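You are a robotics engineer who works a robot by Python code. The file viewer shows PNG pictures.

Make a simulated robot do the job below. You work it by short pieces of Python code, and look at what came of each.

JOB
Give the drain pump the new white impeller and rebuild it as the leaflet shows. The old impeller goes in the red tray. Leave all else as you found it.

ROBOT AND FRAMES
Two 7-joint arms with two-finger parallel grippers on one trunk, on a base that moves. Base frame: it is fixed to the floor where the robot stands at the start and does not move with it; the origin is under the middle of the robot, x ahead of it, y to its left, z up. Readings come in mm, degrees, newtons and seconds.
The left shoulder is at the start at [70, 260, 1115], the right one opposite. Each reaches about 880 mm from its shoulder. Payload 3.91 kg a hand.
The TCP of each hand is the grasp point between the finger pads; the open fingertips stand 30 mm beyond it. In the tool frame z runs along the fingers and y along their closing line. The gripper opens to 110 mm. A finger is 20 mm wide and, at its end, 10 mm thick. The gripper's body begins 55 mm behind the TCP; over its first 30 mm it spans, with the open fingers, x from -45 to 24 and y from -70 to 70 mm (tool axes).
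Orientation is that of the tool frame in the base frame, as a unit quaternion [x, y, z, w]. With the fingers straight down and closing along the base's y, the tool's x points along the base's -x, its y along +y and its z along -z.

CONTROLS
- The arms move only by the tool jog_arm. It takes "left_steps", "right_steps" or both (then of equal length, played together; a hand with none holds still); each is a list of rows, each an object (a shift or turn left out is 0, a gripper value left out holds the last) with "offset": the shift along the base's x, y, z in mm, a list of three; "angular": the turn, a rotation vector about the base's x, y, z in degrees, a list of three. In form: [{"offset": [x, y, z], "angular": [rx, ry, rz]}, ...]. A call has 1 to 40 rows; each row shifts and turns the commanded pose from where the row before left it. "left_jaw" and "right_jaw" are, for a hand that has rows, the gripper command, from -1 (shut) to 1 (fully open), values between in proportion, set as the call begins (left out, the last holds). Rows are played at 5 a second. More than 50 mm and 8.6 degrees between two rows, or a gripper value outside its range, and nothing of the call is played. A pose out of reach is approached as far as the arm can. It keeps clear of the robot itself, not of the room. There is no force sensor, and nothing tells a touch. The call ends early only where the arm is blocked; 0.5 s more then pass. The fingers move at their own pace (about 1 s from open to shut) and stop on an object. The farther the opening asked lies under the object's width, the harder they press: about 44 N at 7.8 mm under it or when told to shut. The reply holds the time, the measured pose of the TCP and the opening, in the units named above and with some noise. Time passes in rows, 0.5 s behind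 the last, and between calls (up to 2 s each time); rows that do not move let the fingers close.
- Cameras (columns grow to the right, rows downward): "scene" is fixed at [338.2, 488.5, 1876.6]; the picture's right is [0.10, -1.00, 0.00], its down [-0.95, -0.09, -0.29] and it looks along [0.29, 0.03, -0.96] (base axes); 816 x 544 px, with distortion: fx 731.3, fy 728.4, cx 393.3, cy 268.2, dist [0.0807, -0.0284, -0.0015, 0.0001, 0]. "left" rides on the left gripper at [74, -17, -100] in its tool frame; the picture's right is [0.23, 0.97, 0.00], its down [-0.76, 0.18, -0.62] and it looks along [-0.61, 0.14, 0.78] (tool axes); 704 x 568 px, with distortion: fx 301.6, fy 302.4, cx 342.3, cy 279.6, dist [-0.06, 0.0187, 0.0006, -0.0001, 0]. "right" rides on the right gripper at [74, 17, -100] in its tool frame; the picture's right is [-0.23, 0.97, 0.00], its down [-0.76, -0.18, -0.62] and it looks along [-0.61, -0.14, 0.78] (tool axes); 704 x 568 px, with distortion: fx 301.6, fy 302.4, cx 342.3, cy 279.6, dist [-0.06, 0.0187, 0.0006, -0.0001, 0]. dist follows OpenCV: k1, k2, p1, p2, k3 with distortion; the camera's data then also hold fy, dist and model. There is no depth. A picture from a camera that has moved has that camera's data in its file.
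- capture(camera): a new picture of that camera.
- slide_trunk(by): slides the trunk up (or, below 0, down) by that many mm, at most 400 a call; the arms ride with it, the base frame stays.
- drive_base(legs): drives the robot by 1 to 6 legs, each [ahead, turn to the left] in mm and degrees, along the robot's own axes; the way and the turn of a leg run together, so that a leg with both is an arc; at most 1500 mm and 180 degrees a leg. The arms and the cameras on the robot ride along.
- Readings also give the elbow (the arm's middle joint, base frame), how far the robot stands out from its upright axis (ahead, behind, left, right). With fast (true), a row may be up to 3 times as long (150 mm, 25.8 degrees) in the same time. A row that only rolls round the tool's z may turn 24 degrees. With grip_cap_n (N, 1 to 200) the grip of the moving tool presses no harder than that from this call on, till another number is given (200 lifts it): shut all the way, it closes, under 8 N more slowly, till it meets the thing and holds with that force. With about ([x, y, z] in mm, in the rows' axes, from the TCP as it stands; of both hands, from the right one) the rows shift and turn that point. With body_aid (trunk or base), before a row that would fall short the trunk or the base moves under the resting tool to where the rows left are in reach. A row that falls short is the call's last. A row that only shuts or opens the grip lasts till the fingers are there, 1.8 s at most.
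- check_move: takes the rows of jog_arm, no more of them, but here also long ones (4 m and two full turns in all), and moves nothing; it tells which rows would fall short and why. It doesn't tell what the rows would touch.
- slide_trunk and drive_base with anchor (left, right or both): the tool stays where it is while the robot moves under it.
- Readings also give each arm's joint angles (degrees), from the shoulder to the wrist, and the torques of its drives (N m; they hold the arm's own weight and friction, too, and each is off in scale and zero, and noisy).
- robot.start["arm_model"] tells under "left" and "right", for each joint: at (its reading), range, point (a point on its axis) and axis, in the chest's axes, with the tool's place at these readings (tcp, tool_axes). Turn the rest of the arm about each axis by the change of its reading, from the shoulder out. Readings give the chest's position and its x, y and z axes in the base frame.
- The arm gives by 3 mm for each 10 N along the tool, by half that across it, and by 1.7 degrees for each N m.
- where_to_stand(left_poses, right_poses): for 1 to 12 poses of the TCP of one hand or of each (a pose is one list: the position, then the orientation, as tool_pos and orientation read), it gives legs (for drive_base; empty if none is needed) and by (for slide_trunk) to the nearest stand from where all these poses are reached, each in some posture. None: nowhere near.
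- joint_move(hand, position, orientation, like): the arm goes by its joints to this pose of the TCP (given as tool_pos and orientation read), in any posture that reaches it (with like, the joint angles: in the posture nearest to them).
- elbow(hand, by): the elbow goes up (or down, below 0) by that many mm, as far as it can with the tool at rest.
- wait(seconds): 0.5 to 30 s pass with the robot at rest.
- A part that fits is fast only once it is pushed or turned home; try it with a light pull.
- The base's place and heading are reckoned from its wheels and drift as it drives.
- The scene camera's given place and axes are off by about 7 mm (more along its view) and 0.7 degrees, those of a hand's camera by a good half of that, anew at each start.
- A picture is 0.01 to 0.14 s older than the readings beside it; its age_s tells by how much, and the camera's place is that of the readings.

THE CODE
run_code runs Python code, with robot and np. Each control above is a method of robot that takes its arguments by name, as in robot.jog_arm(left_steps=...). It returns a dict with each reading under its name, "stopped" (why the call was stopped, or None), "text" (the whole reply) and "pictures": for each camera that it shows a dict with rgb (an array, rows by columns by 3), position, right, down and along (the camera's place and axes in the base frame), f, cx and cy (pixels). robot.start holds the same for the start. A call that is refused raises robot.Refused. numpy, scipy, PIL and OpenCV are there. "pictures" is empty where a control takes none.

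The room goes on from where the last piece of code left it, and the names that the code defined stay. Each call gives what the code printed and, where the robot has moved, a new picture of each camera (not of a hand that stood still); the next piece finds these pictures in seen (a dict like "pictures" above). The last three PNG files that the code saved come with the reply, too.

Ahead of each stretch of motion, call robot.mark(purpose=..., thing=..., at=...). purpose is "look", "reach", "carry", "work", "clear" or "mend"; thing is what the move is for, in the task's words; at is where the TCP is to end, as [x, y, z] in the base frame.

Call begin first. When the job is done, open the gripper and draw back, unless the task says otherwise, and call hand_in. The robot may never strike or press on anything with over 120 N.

Request:
begin()

```text
The code runs in /workdir/runs/start0.
time: 0.0
left_tool_pos: [362.4, 518.2, 1183.2]
left_orientation: [0.0, 1.0, 0.001, 0.0]
left_opening: 110.1
left_joint angles: [-2.1, 142.7, 7.2, 98.9, -82.0, 52.3, 107.5]
left_joint torques: [12.04, 14.63, 3.78, -4.5, -0.06, -0.13, -0.02]
left_elbow: [114.5, 486.1, 1414.9]
right_tool_pos: [317.0, 13.7, 1189.6]
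right_orientation: [0.001, 1.0, 0.0, -0.001]
right_opening: 110.3
right_joint angles: [142.1, 1.3, -80.7, 103.2, -83.6, 52.6, -160.3]
right_joint torques: [13.32, 6.26, 3.93, -3.76, -0.18, -0.03, 0.03]
right_elbow: [298.9, -236.5, 1417.4]
trunk travel left (down, up): [-625.0, 315.0]
robot x, y, heading: [-0.5, -2.3, -0.2]
stands out: [411.0, 284.0, 589.0, 323.0]
chest position: [1.5, 0.3, 1114.6]
chest axes: [[1.0, 0.0, -0.0001], [0.0, 1.0, -0.0002], [0.0001, 0.0002, 1.0]]
at 0 s; pictures: scene, right, left
```

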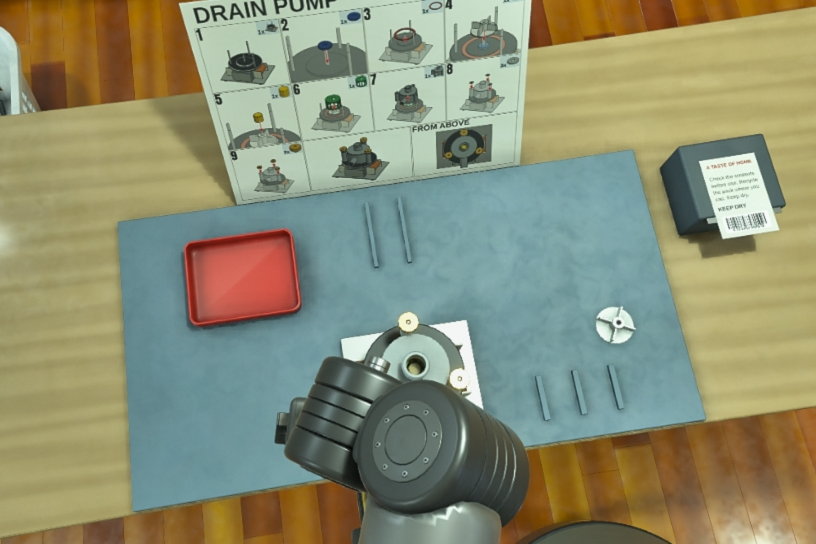

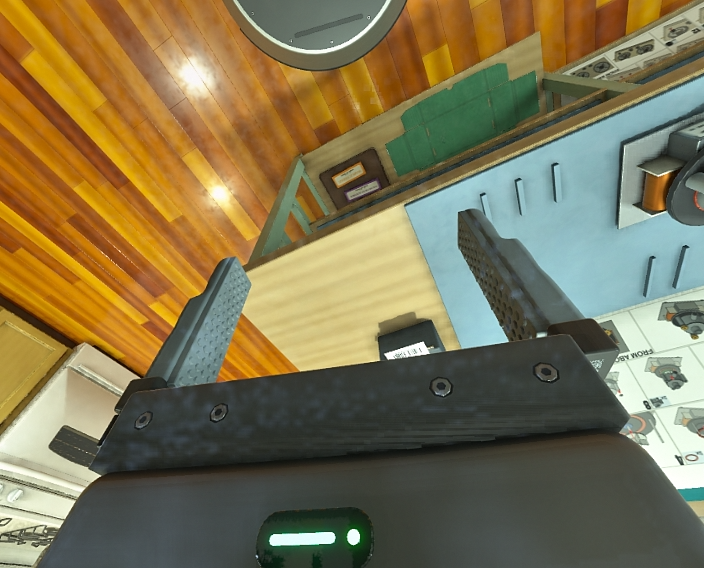

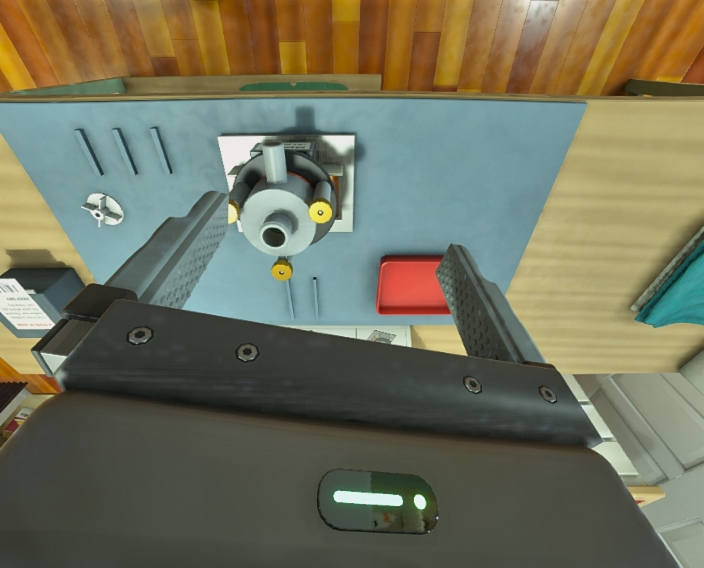

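```python
from PIL import Image
import cv2, os
print(os.getcwd(), os.listdir('.'))
print(robot.start.keys())
P=robot.start['pictures']
for k,v in P.items():
    print(k,{a:(b if a!='rgb' else b.shape) for a,b in v.items()})
def crop(p,box,s,name):
    im=Image.fromarray(p['rgb'] if isinstance(p,dict) else p).crop(box)
    im=im.resize((int(im.width*s),int(im.height*s)),Image.BICUBIC); im.save(name)
crop(P['scene'],(170,0,550,215),4,'a.png')
crop(P['left'],(190,110,390,310),5,'b.png')
print(robot.start['arm_model'])
```

```text
/workdir/runs/start0 ['now.json', '.link', '.new', '.mark', '.shown', 'printed.txt', 'pics']
dict_keys(['stopped', 'text', 'time', 'left_tool_pos', 'left_orientation', 'left_opening', 'left_joint angles', 'left_joint torques', 'left_elbow', 'right_tool_pos', 'right_orientation', 'right_opening', 'right_joint angles', 'right_joint torques', 'right_elbow', 'trunk travel left (down, up)', 'robot x, y, heading', 'stands out', 'chest position', 'chest axes', 'pictures', 'arm_model'])
scene {'position': array([ 338.2,  488.5, 1876.6]), 'right': array([ 0.0954, -0.9954,  0.    ]), 'down': array([-0.953 , -0.0913, -0.2888]), 'along': array([ 0.2874,  0.0275, -0.9574]), 'f': 731.3, 'cx': 393.3, 'cy': 268.2, 'fy': 728.4, 'dist': array([ 0.0807, -0.0284, -0.0015,  0.0001,  0.    ]), 'model': 'radial', 'age_s': 0.046, 'rgb': (544, 816, 3)}
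right {'position': array([ 245. ,   30.5, 1289.5]), 'right': array([0.2279, 0.9737, 0.0011]), 'down': array([ 0.7612, -0.1788,  0.6233]), 'along': array([ 0.6072, -0.1412, -0.7819]), 'f': 301.6, 'cx': 342.3, 'cy': 279.6, 'fy': 302.4, 'dist': array([-0.06  ,  0.0187,  0.0006, -0.0001,  0.    ]), 'model': 'radial', 'age_s': 0.046, 'rgb': (568, 704, 3)}
left {'position': array([ 289.2,  502.4, 1284.8]), 'right': array([-0.2276,  0.9737, -0.0017]), 'down': array([0.761 , 0.179 , 0.6237]), 'along': array([ 0.6077,  0.1407, -0.7816]), 'f': 301.6, 'cx': 342.3, 'cy': 279.6, 'fy': 302.4, 'dist': array([-0.06  ,  0.0187,  0.0006, -0.0001,  0.    ]), 'model': 'radial', 'age_s': 0.047, 'rgb': (568, 704, 3)}
{'left': {'at': [-2.15, 142.72, 7.17, 98.92, -81.96, 52.31, 107.49], 'range': [[-66.0, 170.0], [-23.0, 147.0], [-147.0, 147.0], [2.0, 144.0], [-84.0, 84.0], [-115.0, 115.0], [-172.0, 172.0]], 'point': [[69.9, 187.6, 0.1], [69.9, 259.9, 0.1], [73.3, 328.7, 90.4], [112.0, 486.0, 302.2], [344.5, 459.5, 307.0], [363.0, 518.0, 259.6], [363.0, 518.0, 204.6]], 'axis': [[0.0, -1.0, -0.0002], [0.9993, 0.0, -0.0374], [-0.0297, -0.6056, -0.7952], [0.1023, 0.7895, -0.6051], [-0.1835, -0.5829, -0.7916], [-0.9538, 0.3005, -0.0002], [-0.0003, -0.0002, 1.0]], 'slides': [False, False, False, False, False, False, False], 'tcp': [363.1, 518.1, 69.6], 'tool_axes': [[-1.0, 0.0, -0.0003], [0.0, 1.0, 0.0002], [0.0003, 0.0002, -1.0]]}, 'right': {'at': [142.06, 1.29, -80.71, 103.25, -83.65, 52.58, -160.29], 'range': [[-66.0, 170.0], [-23.0, 147.0], [-147.0, 147.0], [2.0, 144.0], [-84.0, 84.0], [-115.0, 115.0], [-172.0, 172.0]], 'point': [[69.9, -188.0, 0.0], [69.9, -260.4, 0.0], [139.6, -263.0, 89.5], [298.9, -238.4, 302.0], [258.3, -8.0, 311.2], [316.3, 12.8, 264.1], [316.3, 12.8, 209.1]], 'axis': [[0.0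, -1.0, -0.0002], [0.7887, 0.0001, -0.6147], [0.6146, -0.0227, 0.7885], [-0.7806, -0.1615, 0.6038], [0.5722, 0.204, 0.7944], [-0.3363, 0.9418, 0.0003], [0.0001, 0.0004, -1.0]], 'slides': [False, False, False, False, False, False, False], 'tcp': [316.3, 12.8, 74.1], 'tool_axes': [[-1.0, 0.001, -0.0001], [0.001, 1.0, 0.0004], [0.0001, 0.0004, -1.0]]}}
at 0 s; pictures: a.png, b.png
```

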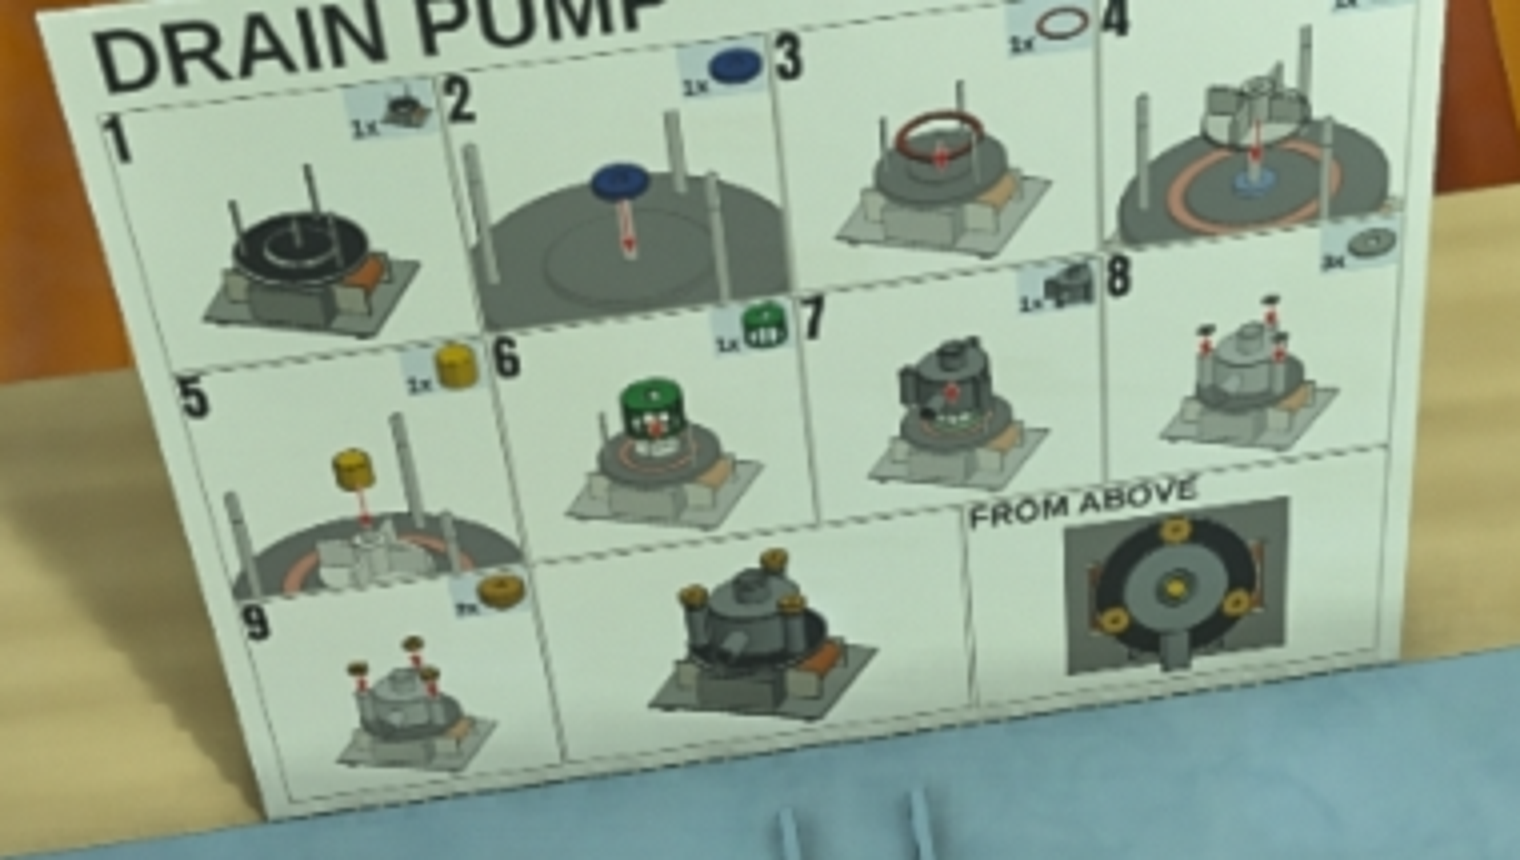

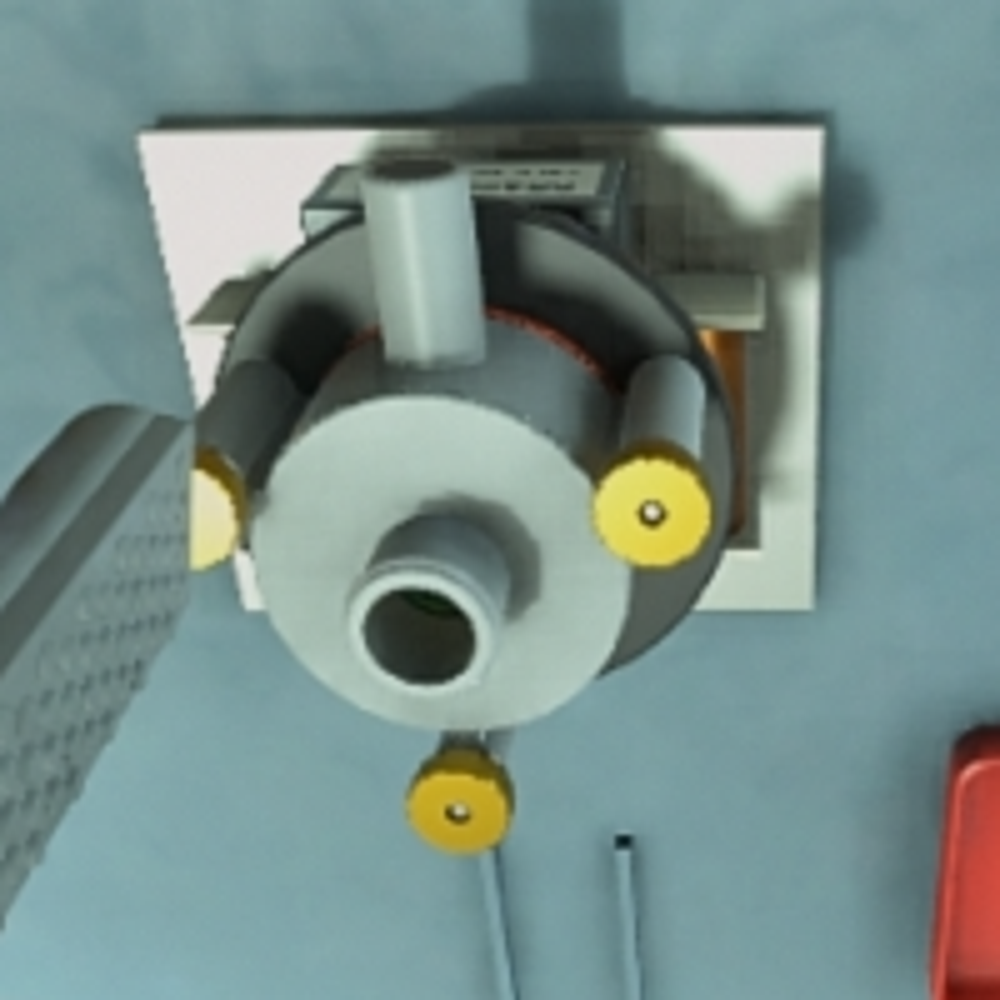

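```python
from scipy.spatial.transform import Rotation as Rot
def K_(p): return np.array([[p['f'],0,p['cx']],[0,p['fy'],p['cy']],[0,0,1.]])
def Rc(p): return np.array([p['right'],p['down'],p['along']])
def ray(p,uv):
    u=cv2.undistortPoints(np.array(uv,float).reshape(-1,1,2),K_(p),np.array(p['dist'],float)).reshape(-1,2)
    d=np.c_[u,np.ones(len(u))]@Rc(p)
    d/=np.linalg.norm(d,axis=1)[:,None]
    return d if np.ndim(uv)>1 else d[0]
def onz(p,uv,z):
    d=ray(p,uv); o=np.array(p['position'])
    t=(z-o[2])/d[...,2]
    return o+d*np.asarray(t)[...,None]
def proj(p,X):
    X=np.array(X,float); c=(X.reshape(-1,3)-p['position'])@Rc(p).T
    uv,_=cv2.projectPoints(c,np.zeros(3),np.zeros(3),K_(p),np.array(p['dist'],float))
    uv=uv.reshape(-1,2)
    return uv if X.ndim>1 else uv[0]
def tri(obs):
    A=np.zeros((3,3));b=np.zeros(3)
    for p,uv in obs:
        d=ray(p,uv);M=np.eye(3)-np.outer(d,d);A+=M;b+=M@p['position']
    X=np.linalg.solve(A,b)
    return X,[np.round(proj(p,X)-uv,1) for p,uv in obs]
def cap(cam,n=6):
    ps=[robot.capture(camera=cam)['pictures'][cam] for i in range(n)]
    p=dict(ps[-1]); p['rgb']=np.mean([q['rgb'] for q in ps],0).round().astype(np.uint8)
    for k in ['position','right','down','along']:
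        p[k]=np.mean([q[k] for q in ps],0)
    return p
S0=cap('scene',10); L0=cap('left',8); R0=cap('right',8)
print(L0['position'],P['left']['position'])
crop(S0,(195,0,370,115),8,'a.png')
crop(S0,(360,0,535,115),8,'b.png')
crop(S0,(215,85,535,205),5,'c.png')
```

```text
[ 289.2  502.4 1284.8] [ 289.2  502.4 1284.8]
at 0 s; pictures: a.png, b.png, c.png
```

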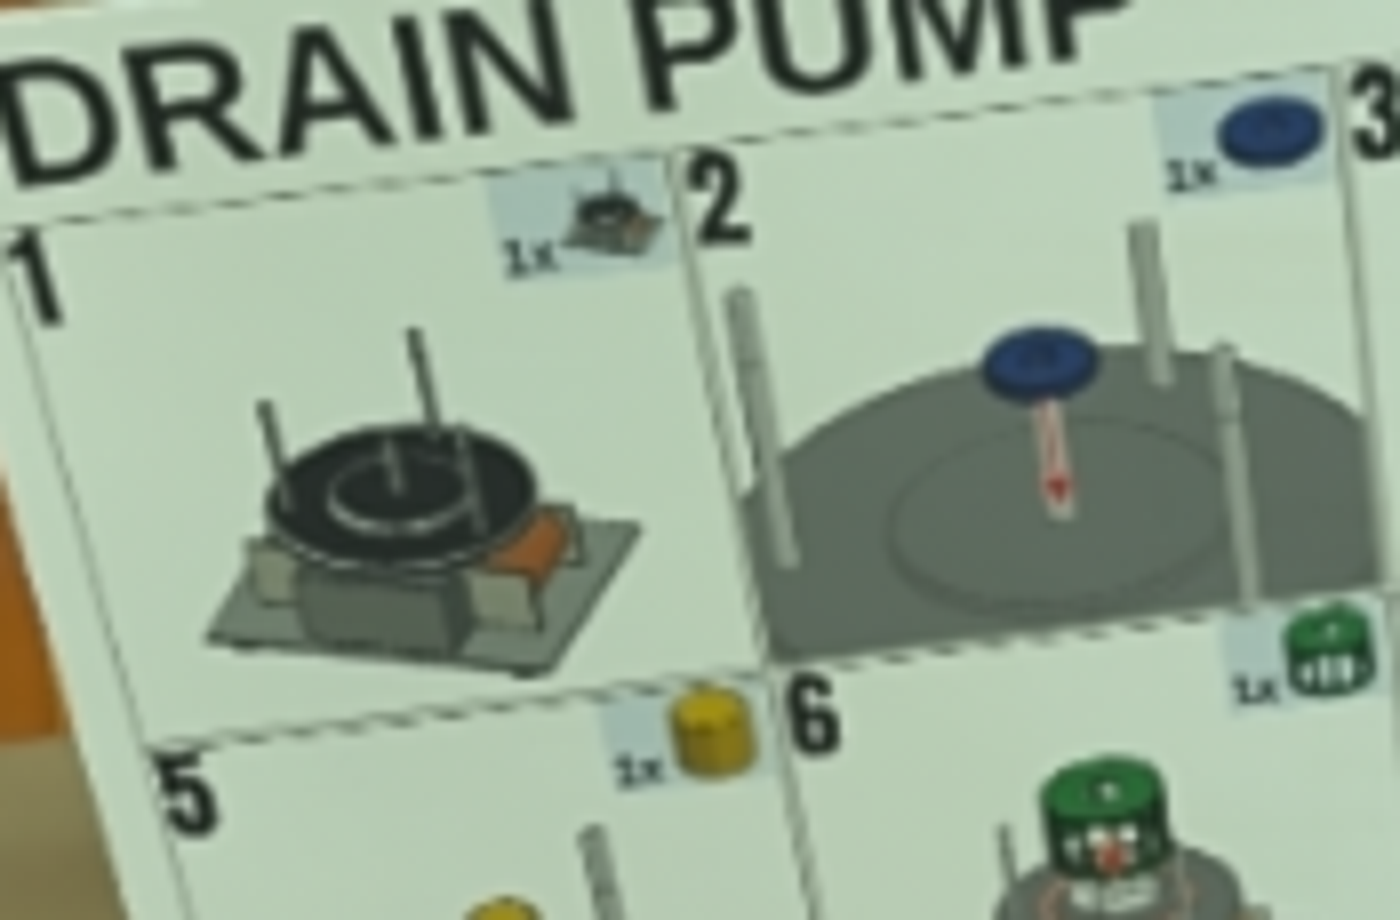

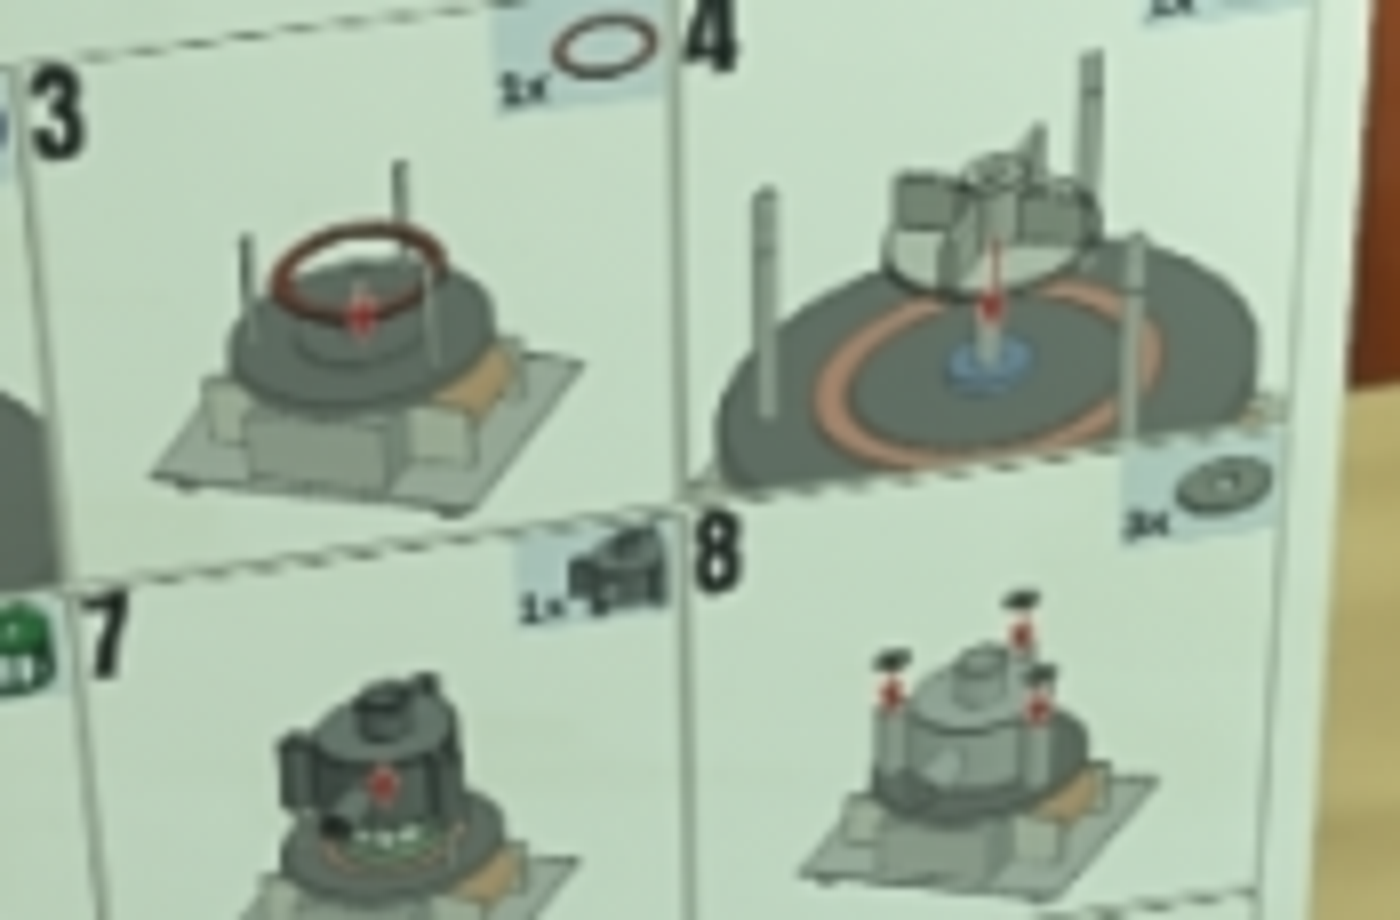

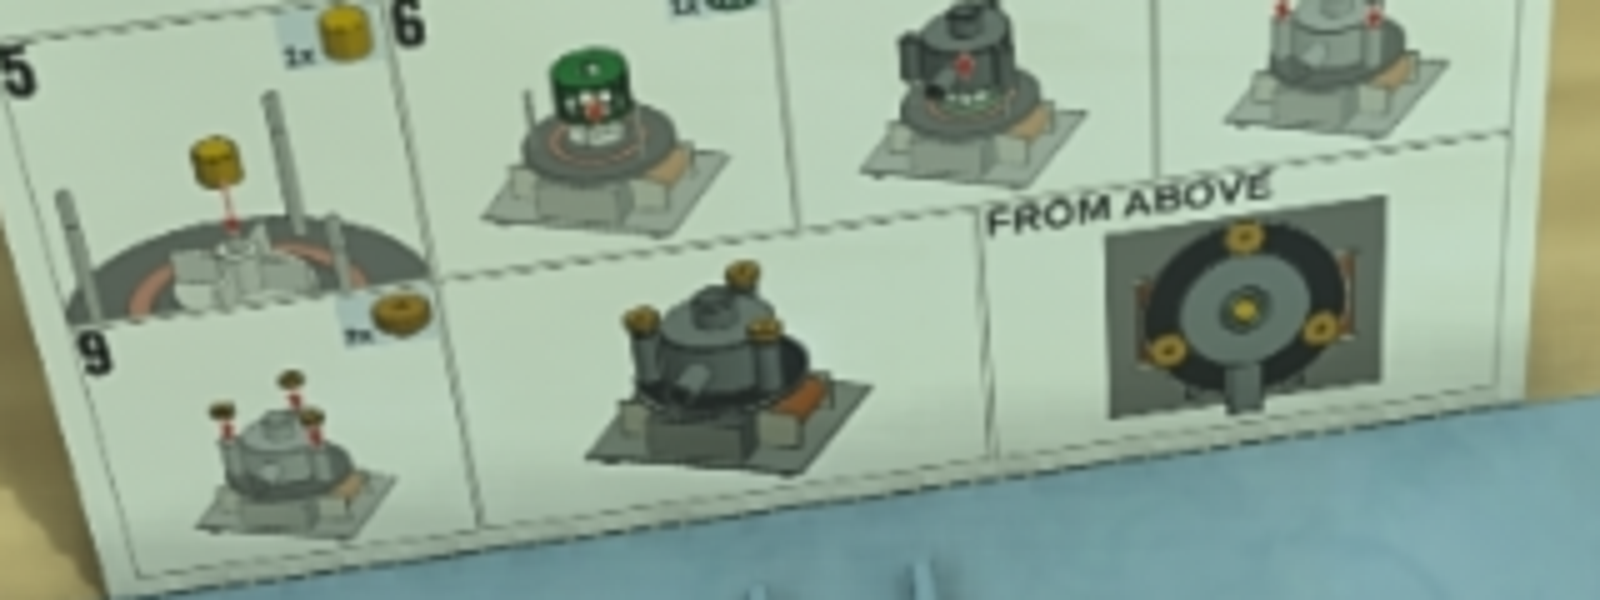

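```python
crop(S0,(330,290,660,440),5,'a.png')
crop(L0,(60,110,400,330),4.5,'b.png')
crop(R0,(464,90,704,330),5,'c.png')
```

```text
at 0 s; pictures: a.png, b.png, c.png
```

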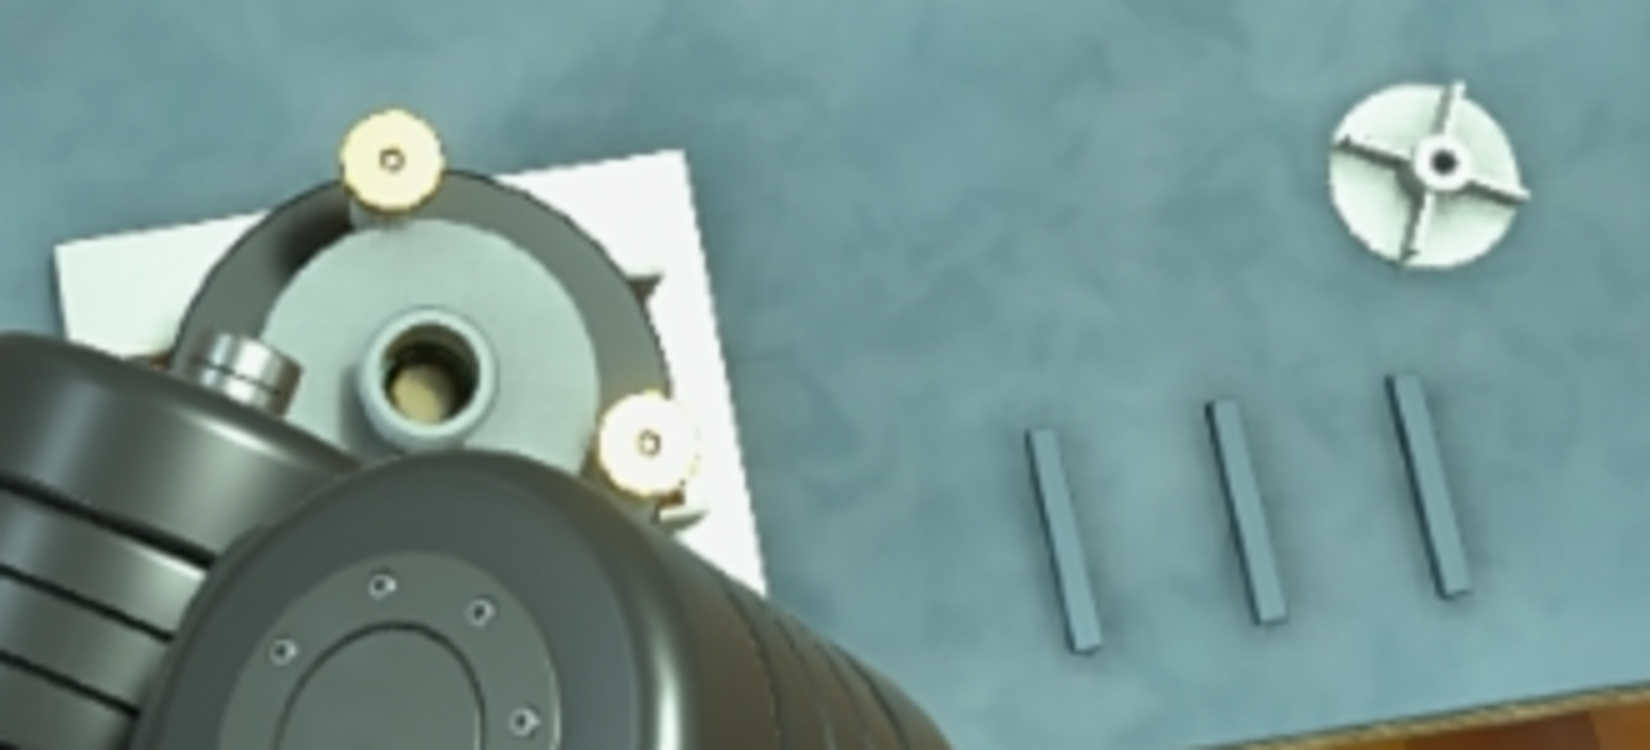

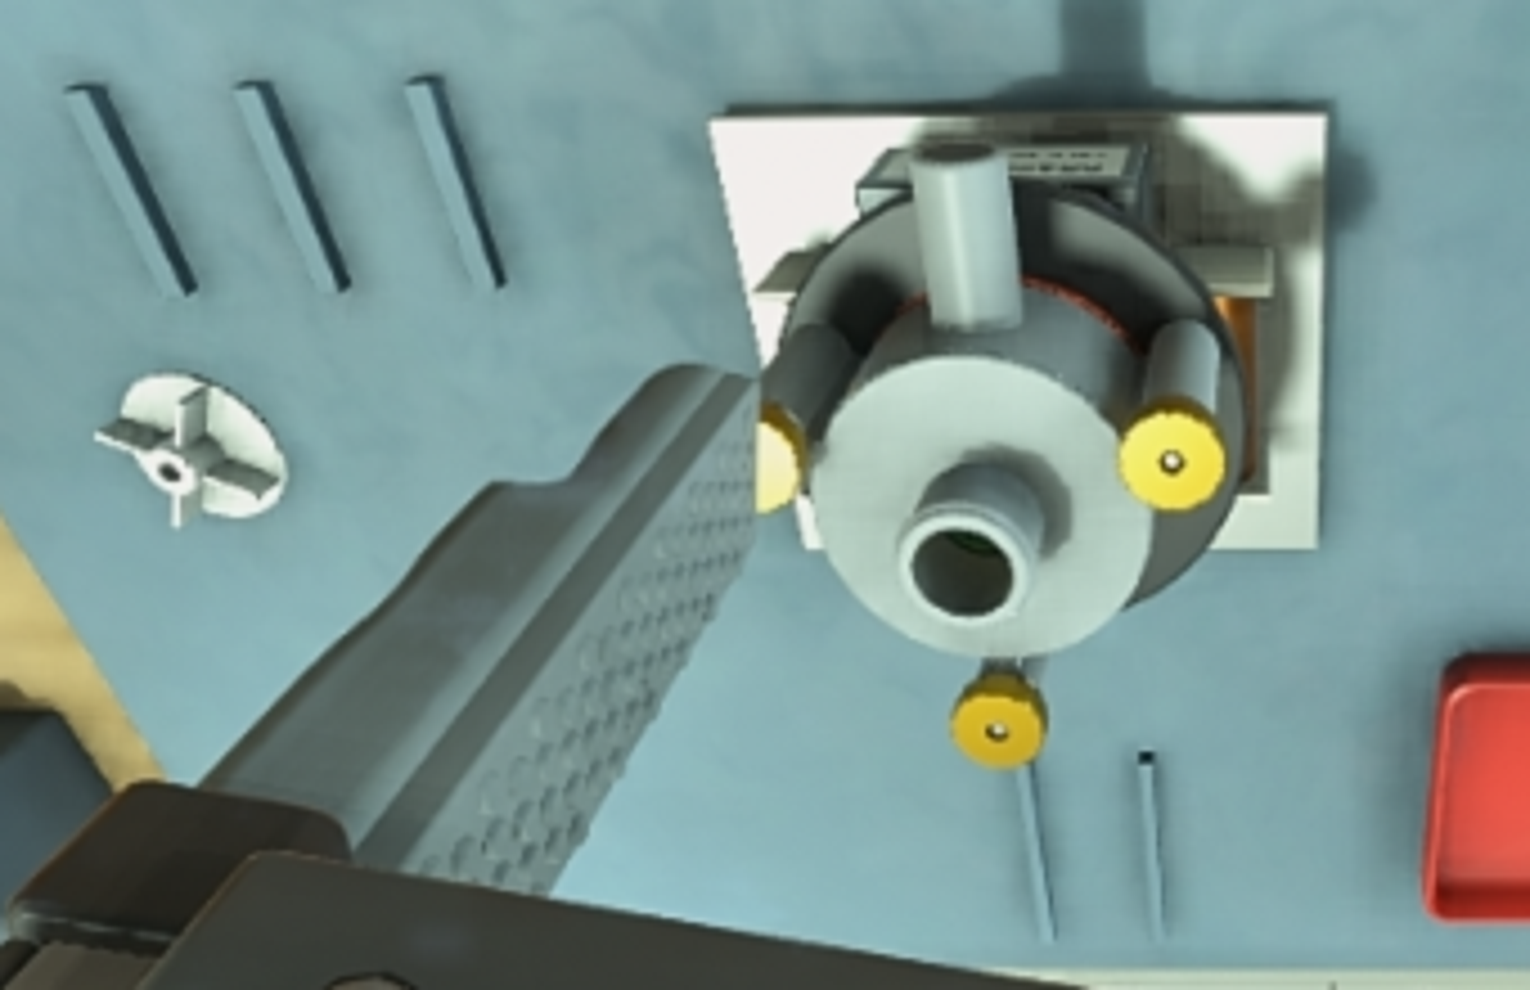

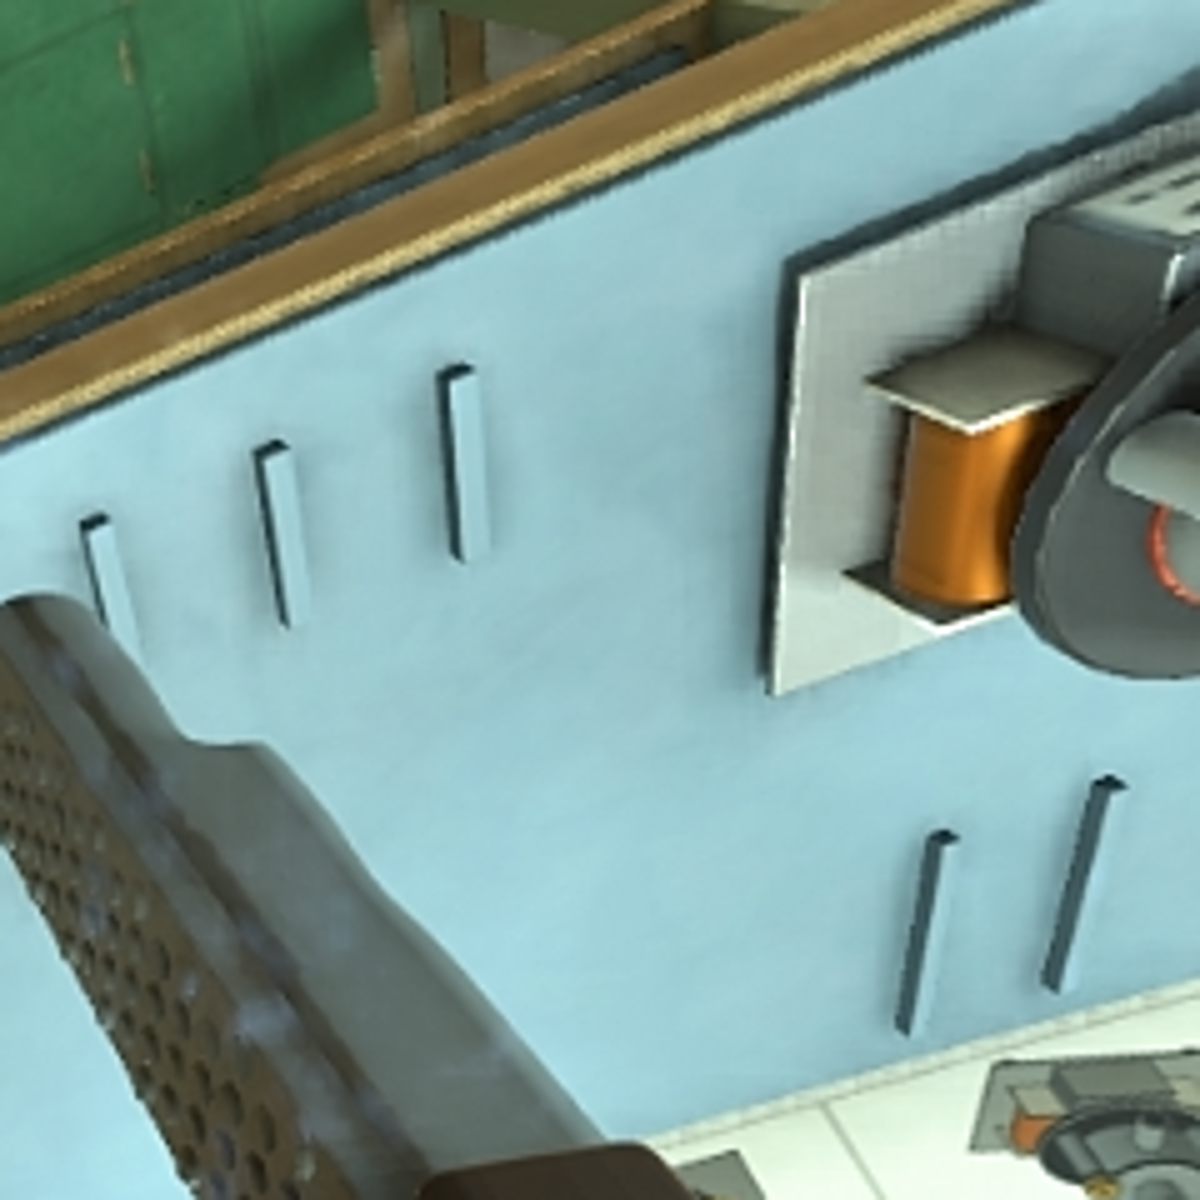

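```python
s=lambda x,y:(S0,np.array([330+x/5-.5,290+y/5-.5]))
l=lambda x,y:(L0,np.array([60+x/4.5-.5,110+y/4.5-.5]))
r=lambda x,y:(R0,np.array([464+x/5-.5,90+y/5-.5]))
np.set_printoptions(precision=1,suppress=True,linewidth=160)
pts={'nutfar':[s(392,160),l(997,731)],
'inlet':[s(430,373),l(963,571)],
'imp':[s(1443,162),l(168,471)],
'plateFR':[s(684,150),l(806,549),r(774,694)],
'plateFL':[s(55,246),l(1316,547)],
'plateNR':[l(709,120),r(802,275)],
'rib1near':[s(1087,648),l(420,82),r(461,374)],
'rib1far':[s(1042,431),l(490,287),r(476,557)],
'rib2near':[s(1272,620),l(247,87),r(276,451)],
'rib3near':[s(1456,592),l(79,91),r(97,526)],
'rib3far':[s(1405,375),l(176,295)],
}
for k,v in pts.items(): print(k,*tri(v))
print('matcorner',*tri([(S0,np.array([705,420])),(R0,np.array([404,205]))]))
print('matcorner',*tri([(S0,np.array([133,511])),(L0,np.array([586,103]))]))
print(onz(L0,l(1171,461)[1],1040), onz(S0,s(650,443)[1],1040))
```

```text
nutfar [540.8 483.6 970. ] [array([4.5, 1.1]), array([4.3, 1.4])]
inlet [486.2 469.6 975.5] [array([4.5, 1.6]), array([4.6, 2. ])]
imp [580.6 189.4 873.5] [array([6.7, 8. ]), array([7.8, 7.1])]
plateFR [562.6 404.3 877.3] [array([2.6, 7.7]), array([3.8, 7.5]), array([-3., -0.])]
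plateFL [541.1 581.8 818.8] [array([ 2.7, -0.2]), array([2.2, 0.2])]
plateNR [418.5 368.2 883.7] [array([-0.8,  4.1]), array([ 0.7, -4.2])]
rib1near [435.8 288.7 873.7] [array([2.4, 9.3]), array([ 4.4, 10.9]), array([-1.1, -0.3])]
rib1far [493.4 302.5 874. ] [array([2.4, 8.6]), array([4. , 9.7]), array([-1.7, -0.7])]
rib2near [447.7 239.7 874.3] [array([2.7, 9.7]), array([ 5.5, 11.1]), array([-1. , -0.1])]
rib3near [460.  190.6 873.3] [array([3.1, 9.8]), array([ 6.5, 11.6]), array([-0.7, -0.4])]
rib3far [521.9 196.9 860. ] [array([5.7, 8.3]), array([7.3, 8.1])]
matcorner [468.1  77.4 847.7] [array([-2. ,  2.2]), array([-1. ,  2.4])]
matcorner [274.9 831.1 836.2] [array([-1.,  4.]), array([-2.8,  4. ])]
[ 409.8  509.7 1040. ] [ 465.6  424.8 1040. ]
at 0 s; pictures: none, as the robot has not moved
```

```python
np.set_printoptions(precision=2,suppress=True,linewidth=160)
a=robot.capture(camera='left'); print(a.keys()); print(a['text'])
b=robot.capture(camera='left'); print(np.abs(a['pictures']['left']['rgb'].astype(int)-b['pictures']['left']['rgb']).mean())
for i in range(5):
    a=robot.capture(camera='left'); print(a.get('left_tool_pos'),a['pictures']['left']['position'],a['pictures']['left']['along'].tolist())
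print(open('now.json').read()[:1500]); print(os.listdir('pics')[:10])
```

```text
dict_keys(['stopped', 'text', 'taken', 'pictures'])
taken
6.281025761577038
None [ 289.2  502.4 1284.8] [0.6077, 0.1407, -0.7816]
None [ 289.2  502.4 1284.8] [0.6077, 0.1407, -0.7816]
None [ 289.2  502.4 1284.8] [0.6077, 0.1407, -0.7816]
None [ 289.2  502.4 1284.8] [0.6077, 0.1407, -0.7816]
None [ 289.2  502.4 1284.8] [0.6077, 0.1407, -0.7816]
{"scene": "pics/001_scene", "right": "pics/001_right", "left": "pics/001_left"}
['001_scene.png', '021_right.json', '014_left.png', '032_left.json', '001_right.png', '009_scene.png', '000_scene.png', '034_left.json', '010_scene.png', '000_left.json']
at 0 s; pictures: none, as the robot has not moved
```

```python
R_down=Rot.from_quat([0,1,0,0])
def Ryaw(a): return Rot.from_euler('z',a,degrees=True)*R_down
C={'pos':np.array([363.,518.,1184.]),'yaw':0.0}   # commanded pose of left hand
LOG=[]
def jaw(mm): return float(np.clip(mm/55.-1,-1,1))
def rows_to(p0,y0,p1,y1,vmax=40,n=None,ease=True):
    d=np.array(p1,float)-p0; dy=y1-y0
    pure=np.linalg.norm(d)<1e-6
    amax=23.5 if pure else 8.4
    if n is None:
        n=max(1,int(np.ceil(max(np.linalg.norm(d)/vmax,abs(dy)/amax)-1e-9)))
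    return [{'offset':(d/n).tolist(),'angular':[0,0,dy/n]} for i in range(n)]
def path_rows(wps):
    p=C['pos'].copy();y=C['yaw'];rows=[]
    for w in wps:
        p1=np.array(w[0],float); y1=y if len(w)<2 or w[1] is None else w[1]
        v=w[2] if len(w)>2 else 40
        rows+=rows_to(p,y,p1,y1,v); p,y=p1,y1
    return rows,p,y
def show(r):
    q=Rot.from_quat(r['left_orientation']); e=(q*Ryaw(C['yaw']).inv()).as_rotvec(degrees=True)
    print('t',r['time'],'cmd',C['pos'],round(C['yaw'],1),'err',np.array(r['left_tool_pos'])-C['pos'],e,'open',r['left_opening'],'stopped',r['stopped'])
    print('   j',r['left_joint angles'],'tq',r['left_joint torques'],'chest',r['chest position'])
def play(rows,g=None,capn=None,quiet=False,**kw):
    r=None
    for i in range(0,len(rows),40):
        a=dict(left_steps=rows[i:i+40],**kw)
        if g is not None: a['left_jaw']=jaw(g)
        if capn is not None: a['grip_cap_n']=capn
        r=robot.jog_arm(**a)
        for w in rows[i:i+40]:
            C['pos']=C['pos']+np.array(w.get('offset',[0,0,0])); C['yaw']+=w.get('angular',[0,0,0])[2]
        LOG.append((C['pos'].copy(),C['yaw'],{k:v for k,v in r.items() if k!='pictures'}))
        if r['stopped']:
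            print('STOPPED',r['text']); raise RuntimeError('stopped')
    if not quiet: show(r)
    return r
def go(wps,g=None,capn=None,**kw):
    rows,p,y=path_rows(wps); return play(rows,g,capn,**kw)
V={}
def look(name,n=6):
    p=cap('left',n); p['cmd']=(C['pos'].copy(),C['yaw']); p['read']=LOG[-1][2] if LOG else None; V[name]=p; return p
L0['cmd']=(C['pos'].copy(),0.); V['L0']=L0
rows,p,y=path_rows([([420,510,1130],-90),([445,510,1100],-180),([450,510,1070],-260)])
print(len(rows)); print(robot.check_move(left_steps=rows)['text'])
```

```text
32
every row is in reach
at 0 s; pictures: scene
```

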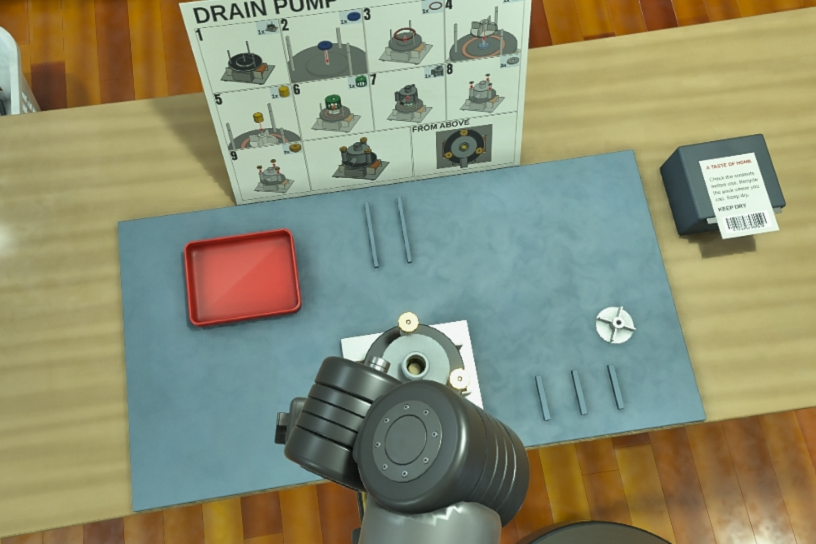

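```python
robot.mark(purpose='reach',thing='near left thumb nut',at=[445,510,1025])
go([([415,512,1140],-85)],g=60)
look('A1')
go([([438,511,1105],-170)])
look('A2')
Image.fromarray(V['A1']['rgb']).resize((1408,1136),Image.BICUBIC).save('a.png')
Image.fromarray(V['A2']['rgb']).resize((1408,1136),Image.BICUBIC).save('b.png')
```

```text
t 2.8 cmd [ 415.  512. 1140.] -85.0 err [-0.6  1.7  0.3] [-0.08 -0.08 -0.06] open 60.0 stopped None
   j [-10.4, 143.9, 5.6, 98.4, -68.0, 50.2, 31.8] tq [15.3, 13.69, 3.91, -4.45, 0.11, -0.19, 0.01] chest [1.4, 0.6, 1114.3]
t 5.4 cmd [ 438.  511. 1105.] -170.0 err [-0.7 -1.1 -0.6] [ 0.1   0.12 -0.24] open 60.0 stopped None
   j [-16.6, 140.5, 10.6, 97.8, -68.1, 45.2, -50.7] tq [17.82, 14.24, 4.1, -3.86, 0.08, -0.21, -0.01] chest [1.5, -0.1, 1115.1]
at 5 s; pictures: scene, left, a.png, b.png
```

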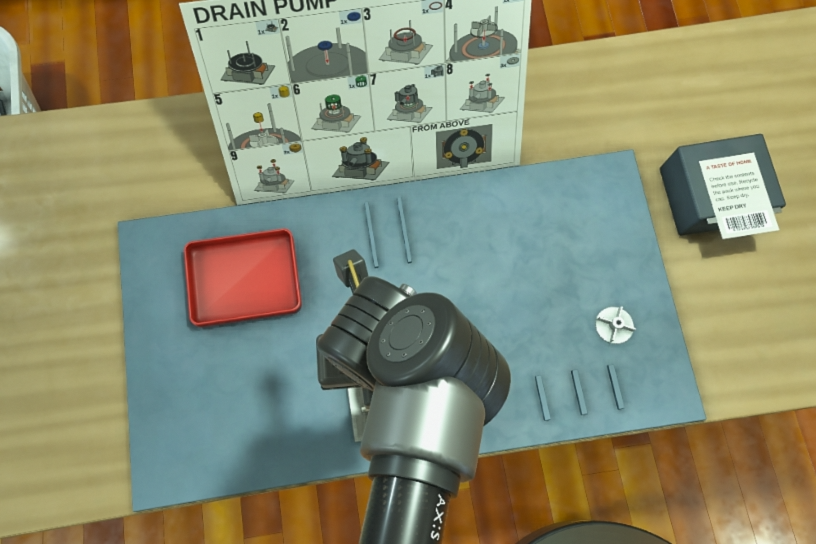

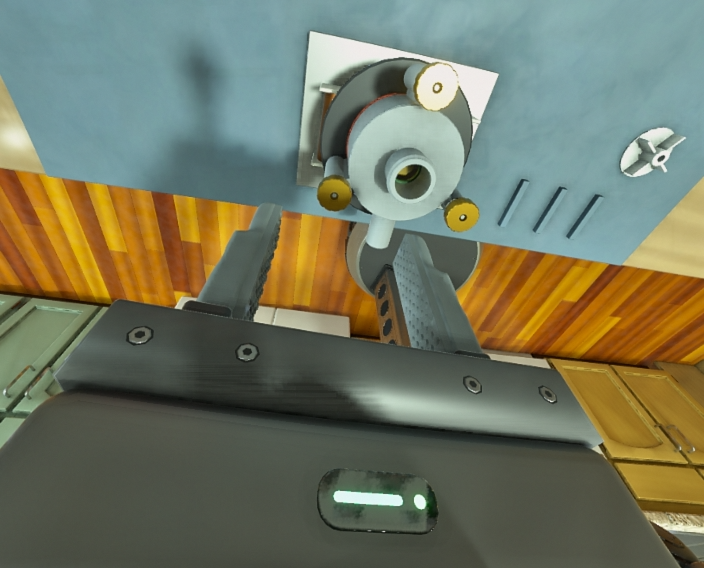

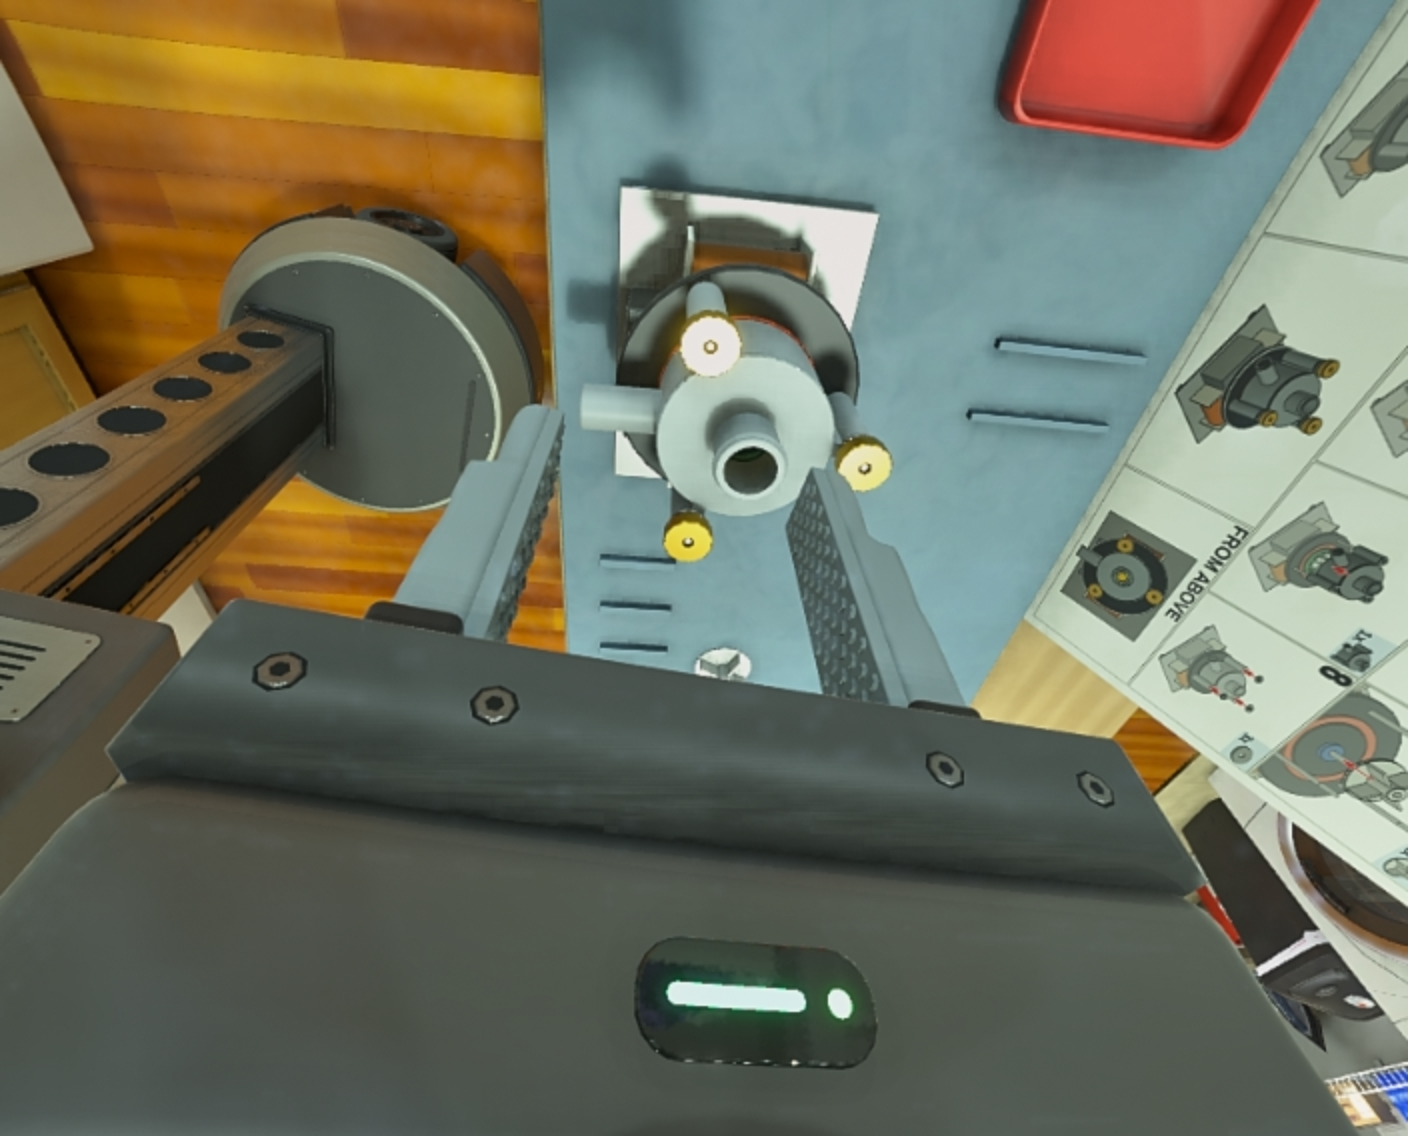

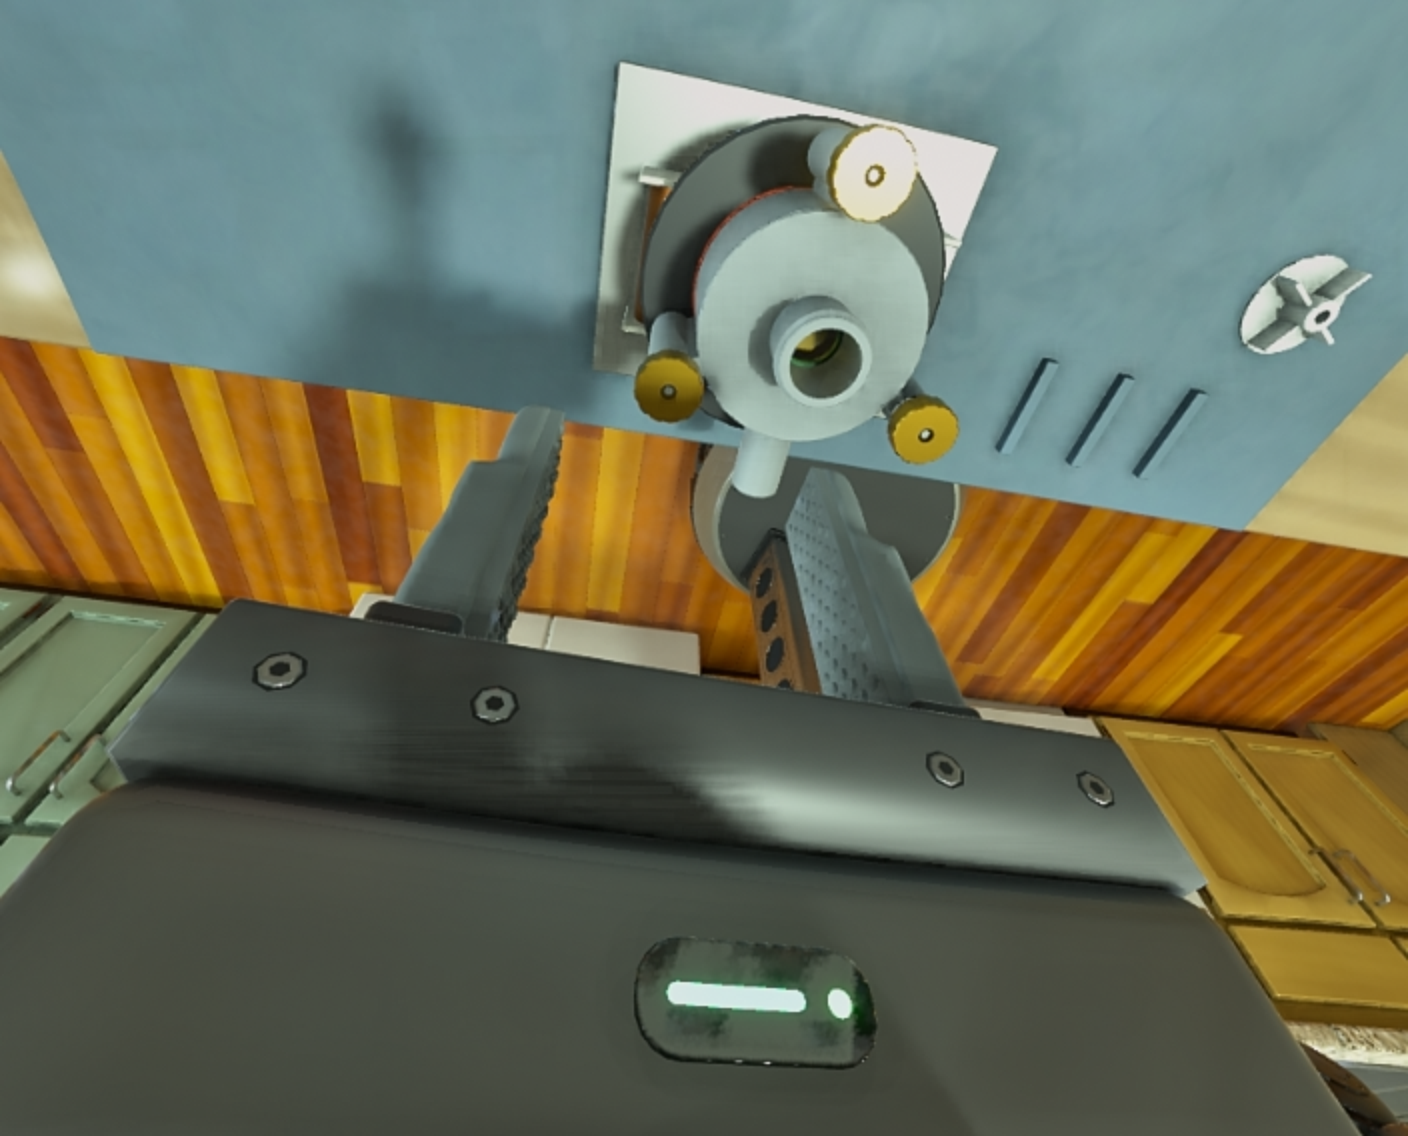

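```python
from PIL import ImageDraw
def c2(x,y): return np.array([x/2-.5,y/2-.5])
def cl(x,y): return l(x,y)[1]
OBS={'L0':{'nNL':cl(1171,461),'nF':cl(997,731),'inlet':cl(963,571),'imp':cl(168,471),'pNR':cl(709,120),'pNL':cl(1327,115),'pFL':cl(1316,547),'mNL':np.array([586.,102.5])},
'A1':{'nNL':c2(710,346),'nF':c2(865,467),'nNR':c2(688,541),'inlet':c2(750,468),'pNL':c2(621,186),'pFL':c2(879,213),'pNR':c2(616,474)},
'A2':{'nF':c2(875,175),'nNL':c2(668,391),'nNR':c2(924,435),'inlet':c2(827,361),'imp':c2(1322,317),'pFL':c2(619,62),'pFR':c2(997,149),'pNL':c2(594,370),'mNL':c2(90,349),'mNR':c2(1243,529)}}
def patches(items,name,h=14,s=8,cols=6):
    W=2*h*s; n=len(items); im=Image.new('RGB',(cols*W,((n+cols-1)//cols)*W))
    for i,(lab,rgb,uv) in enumerate(items):
        M=np.array([[1/s,0,uv[0]-(W/2-.5)/s],[0,1/s,uv[1]-(W/2-.5)/s]])
        a=cv2.warpAffine(rgb,M,(W,W),flags=cv2.INTER_CUBIC|cv2.WARP_INVERSE_MAP)
        t=Image.fromarray(a); d=ImageDraw.Draw(t)
        for (x0,y0,x1,y1) in [(W/2-40,W/2,W/2-4,W/2),(W/2+4,W/2,W/2+40,W/2),(W/2,W/2-40,W/2,W/2-4),(W/2,W/2+4,W/2,W/2+40)]: d.line((x0,y0,x1,y1),fill=(255,0,255))
        d.text((3,3),lab,fill=(255,0,0)); im.paste(t,((i%cols)*W,(i//cols)*W))
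    im.save(name)
patches([(v+':'+k,V[v]['rgb'],uv) for v in OBS for k,uv in OBS[v].items()],'a.png',h=16,s=8)
```

```text
at 5 s; pictures: a.png
```

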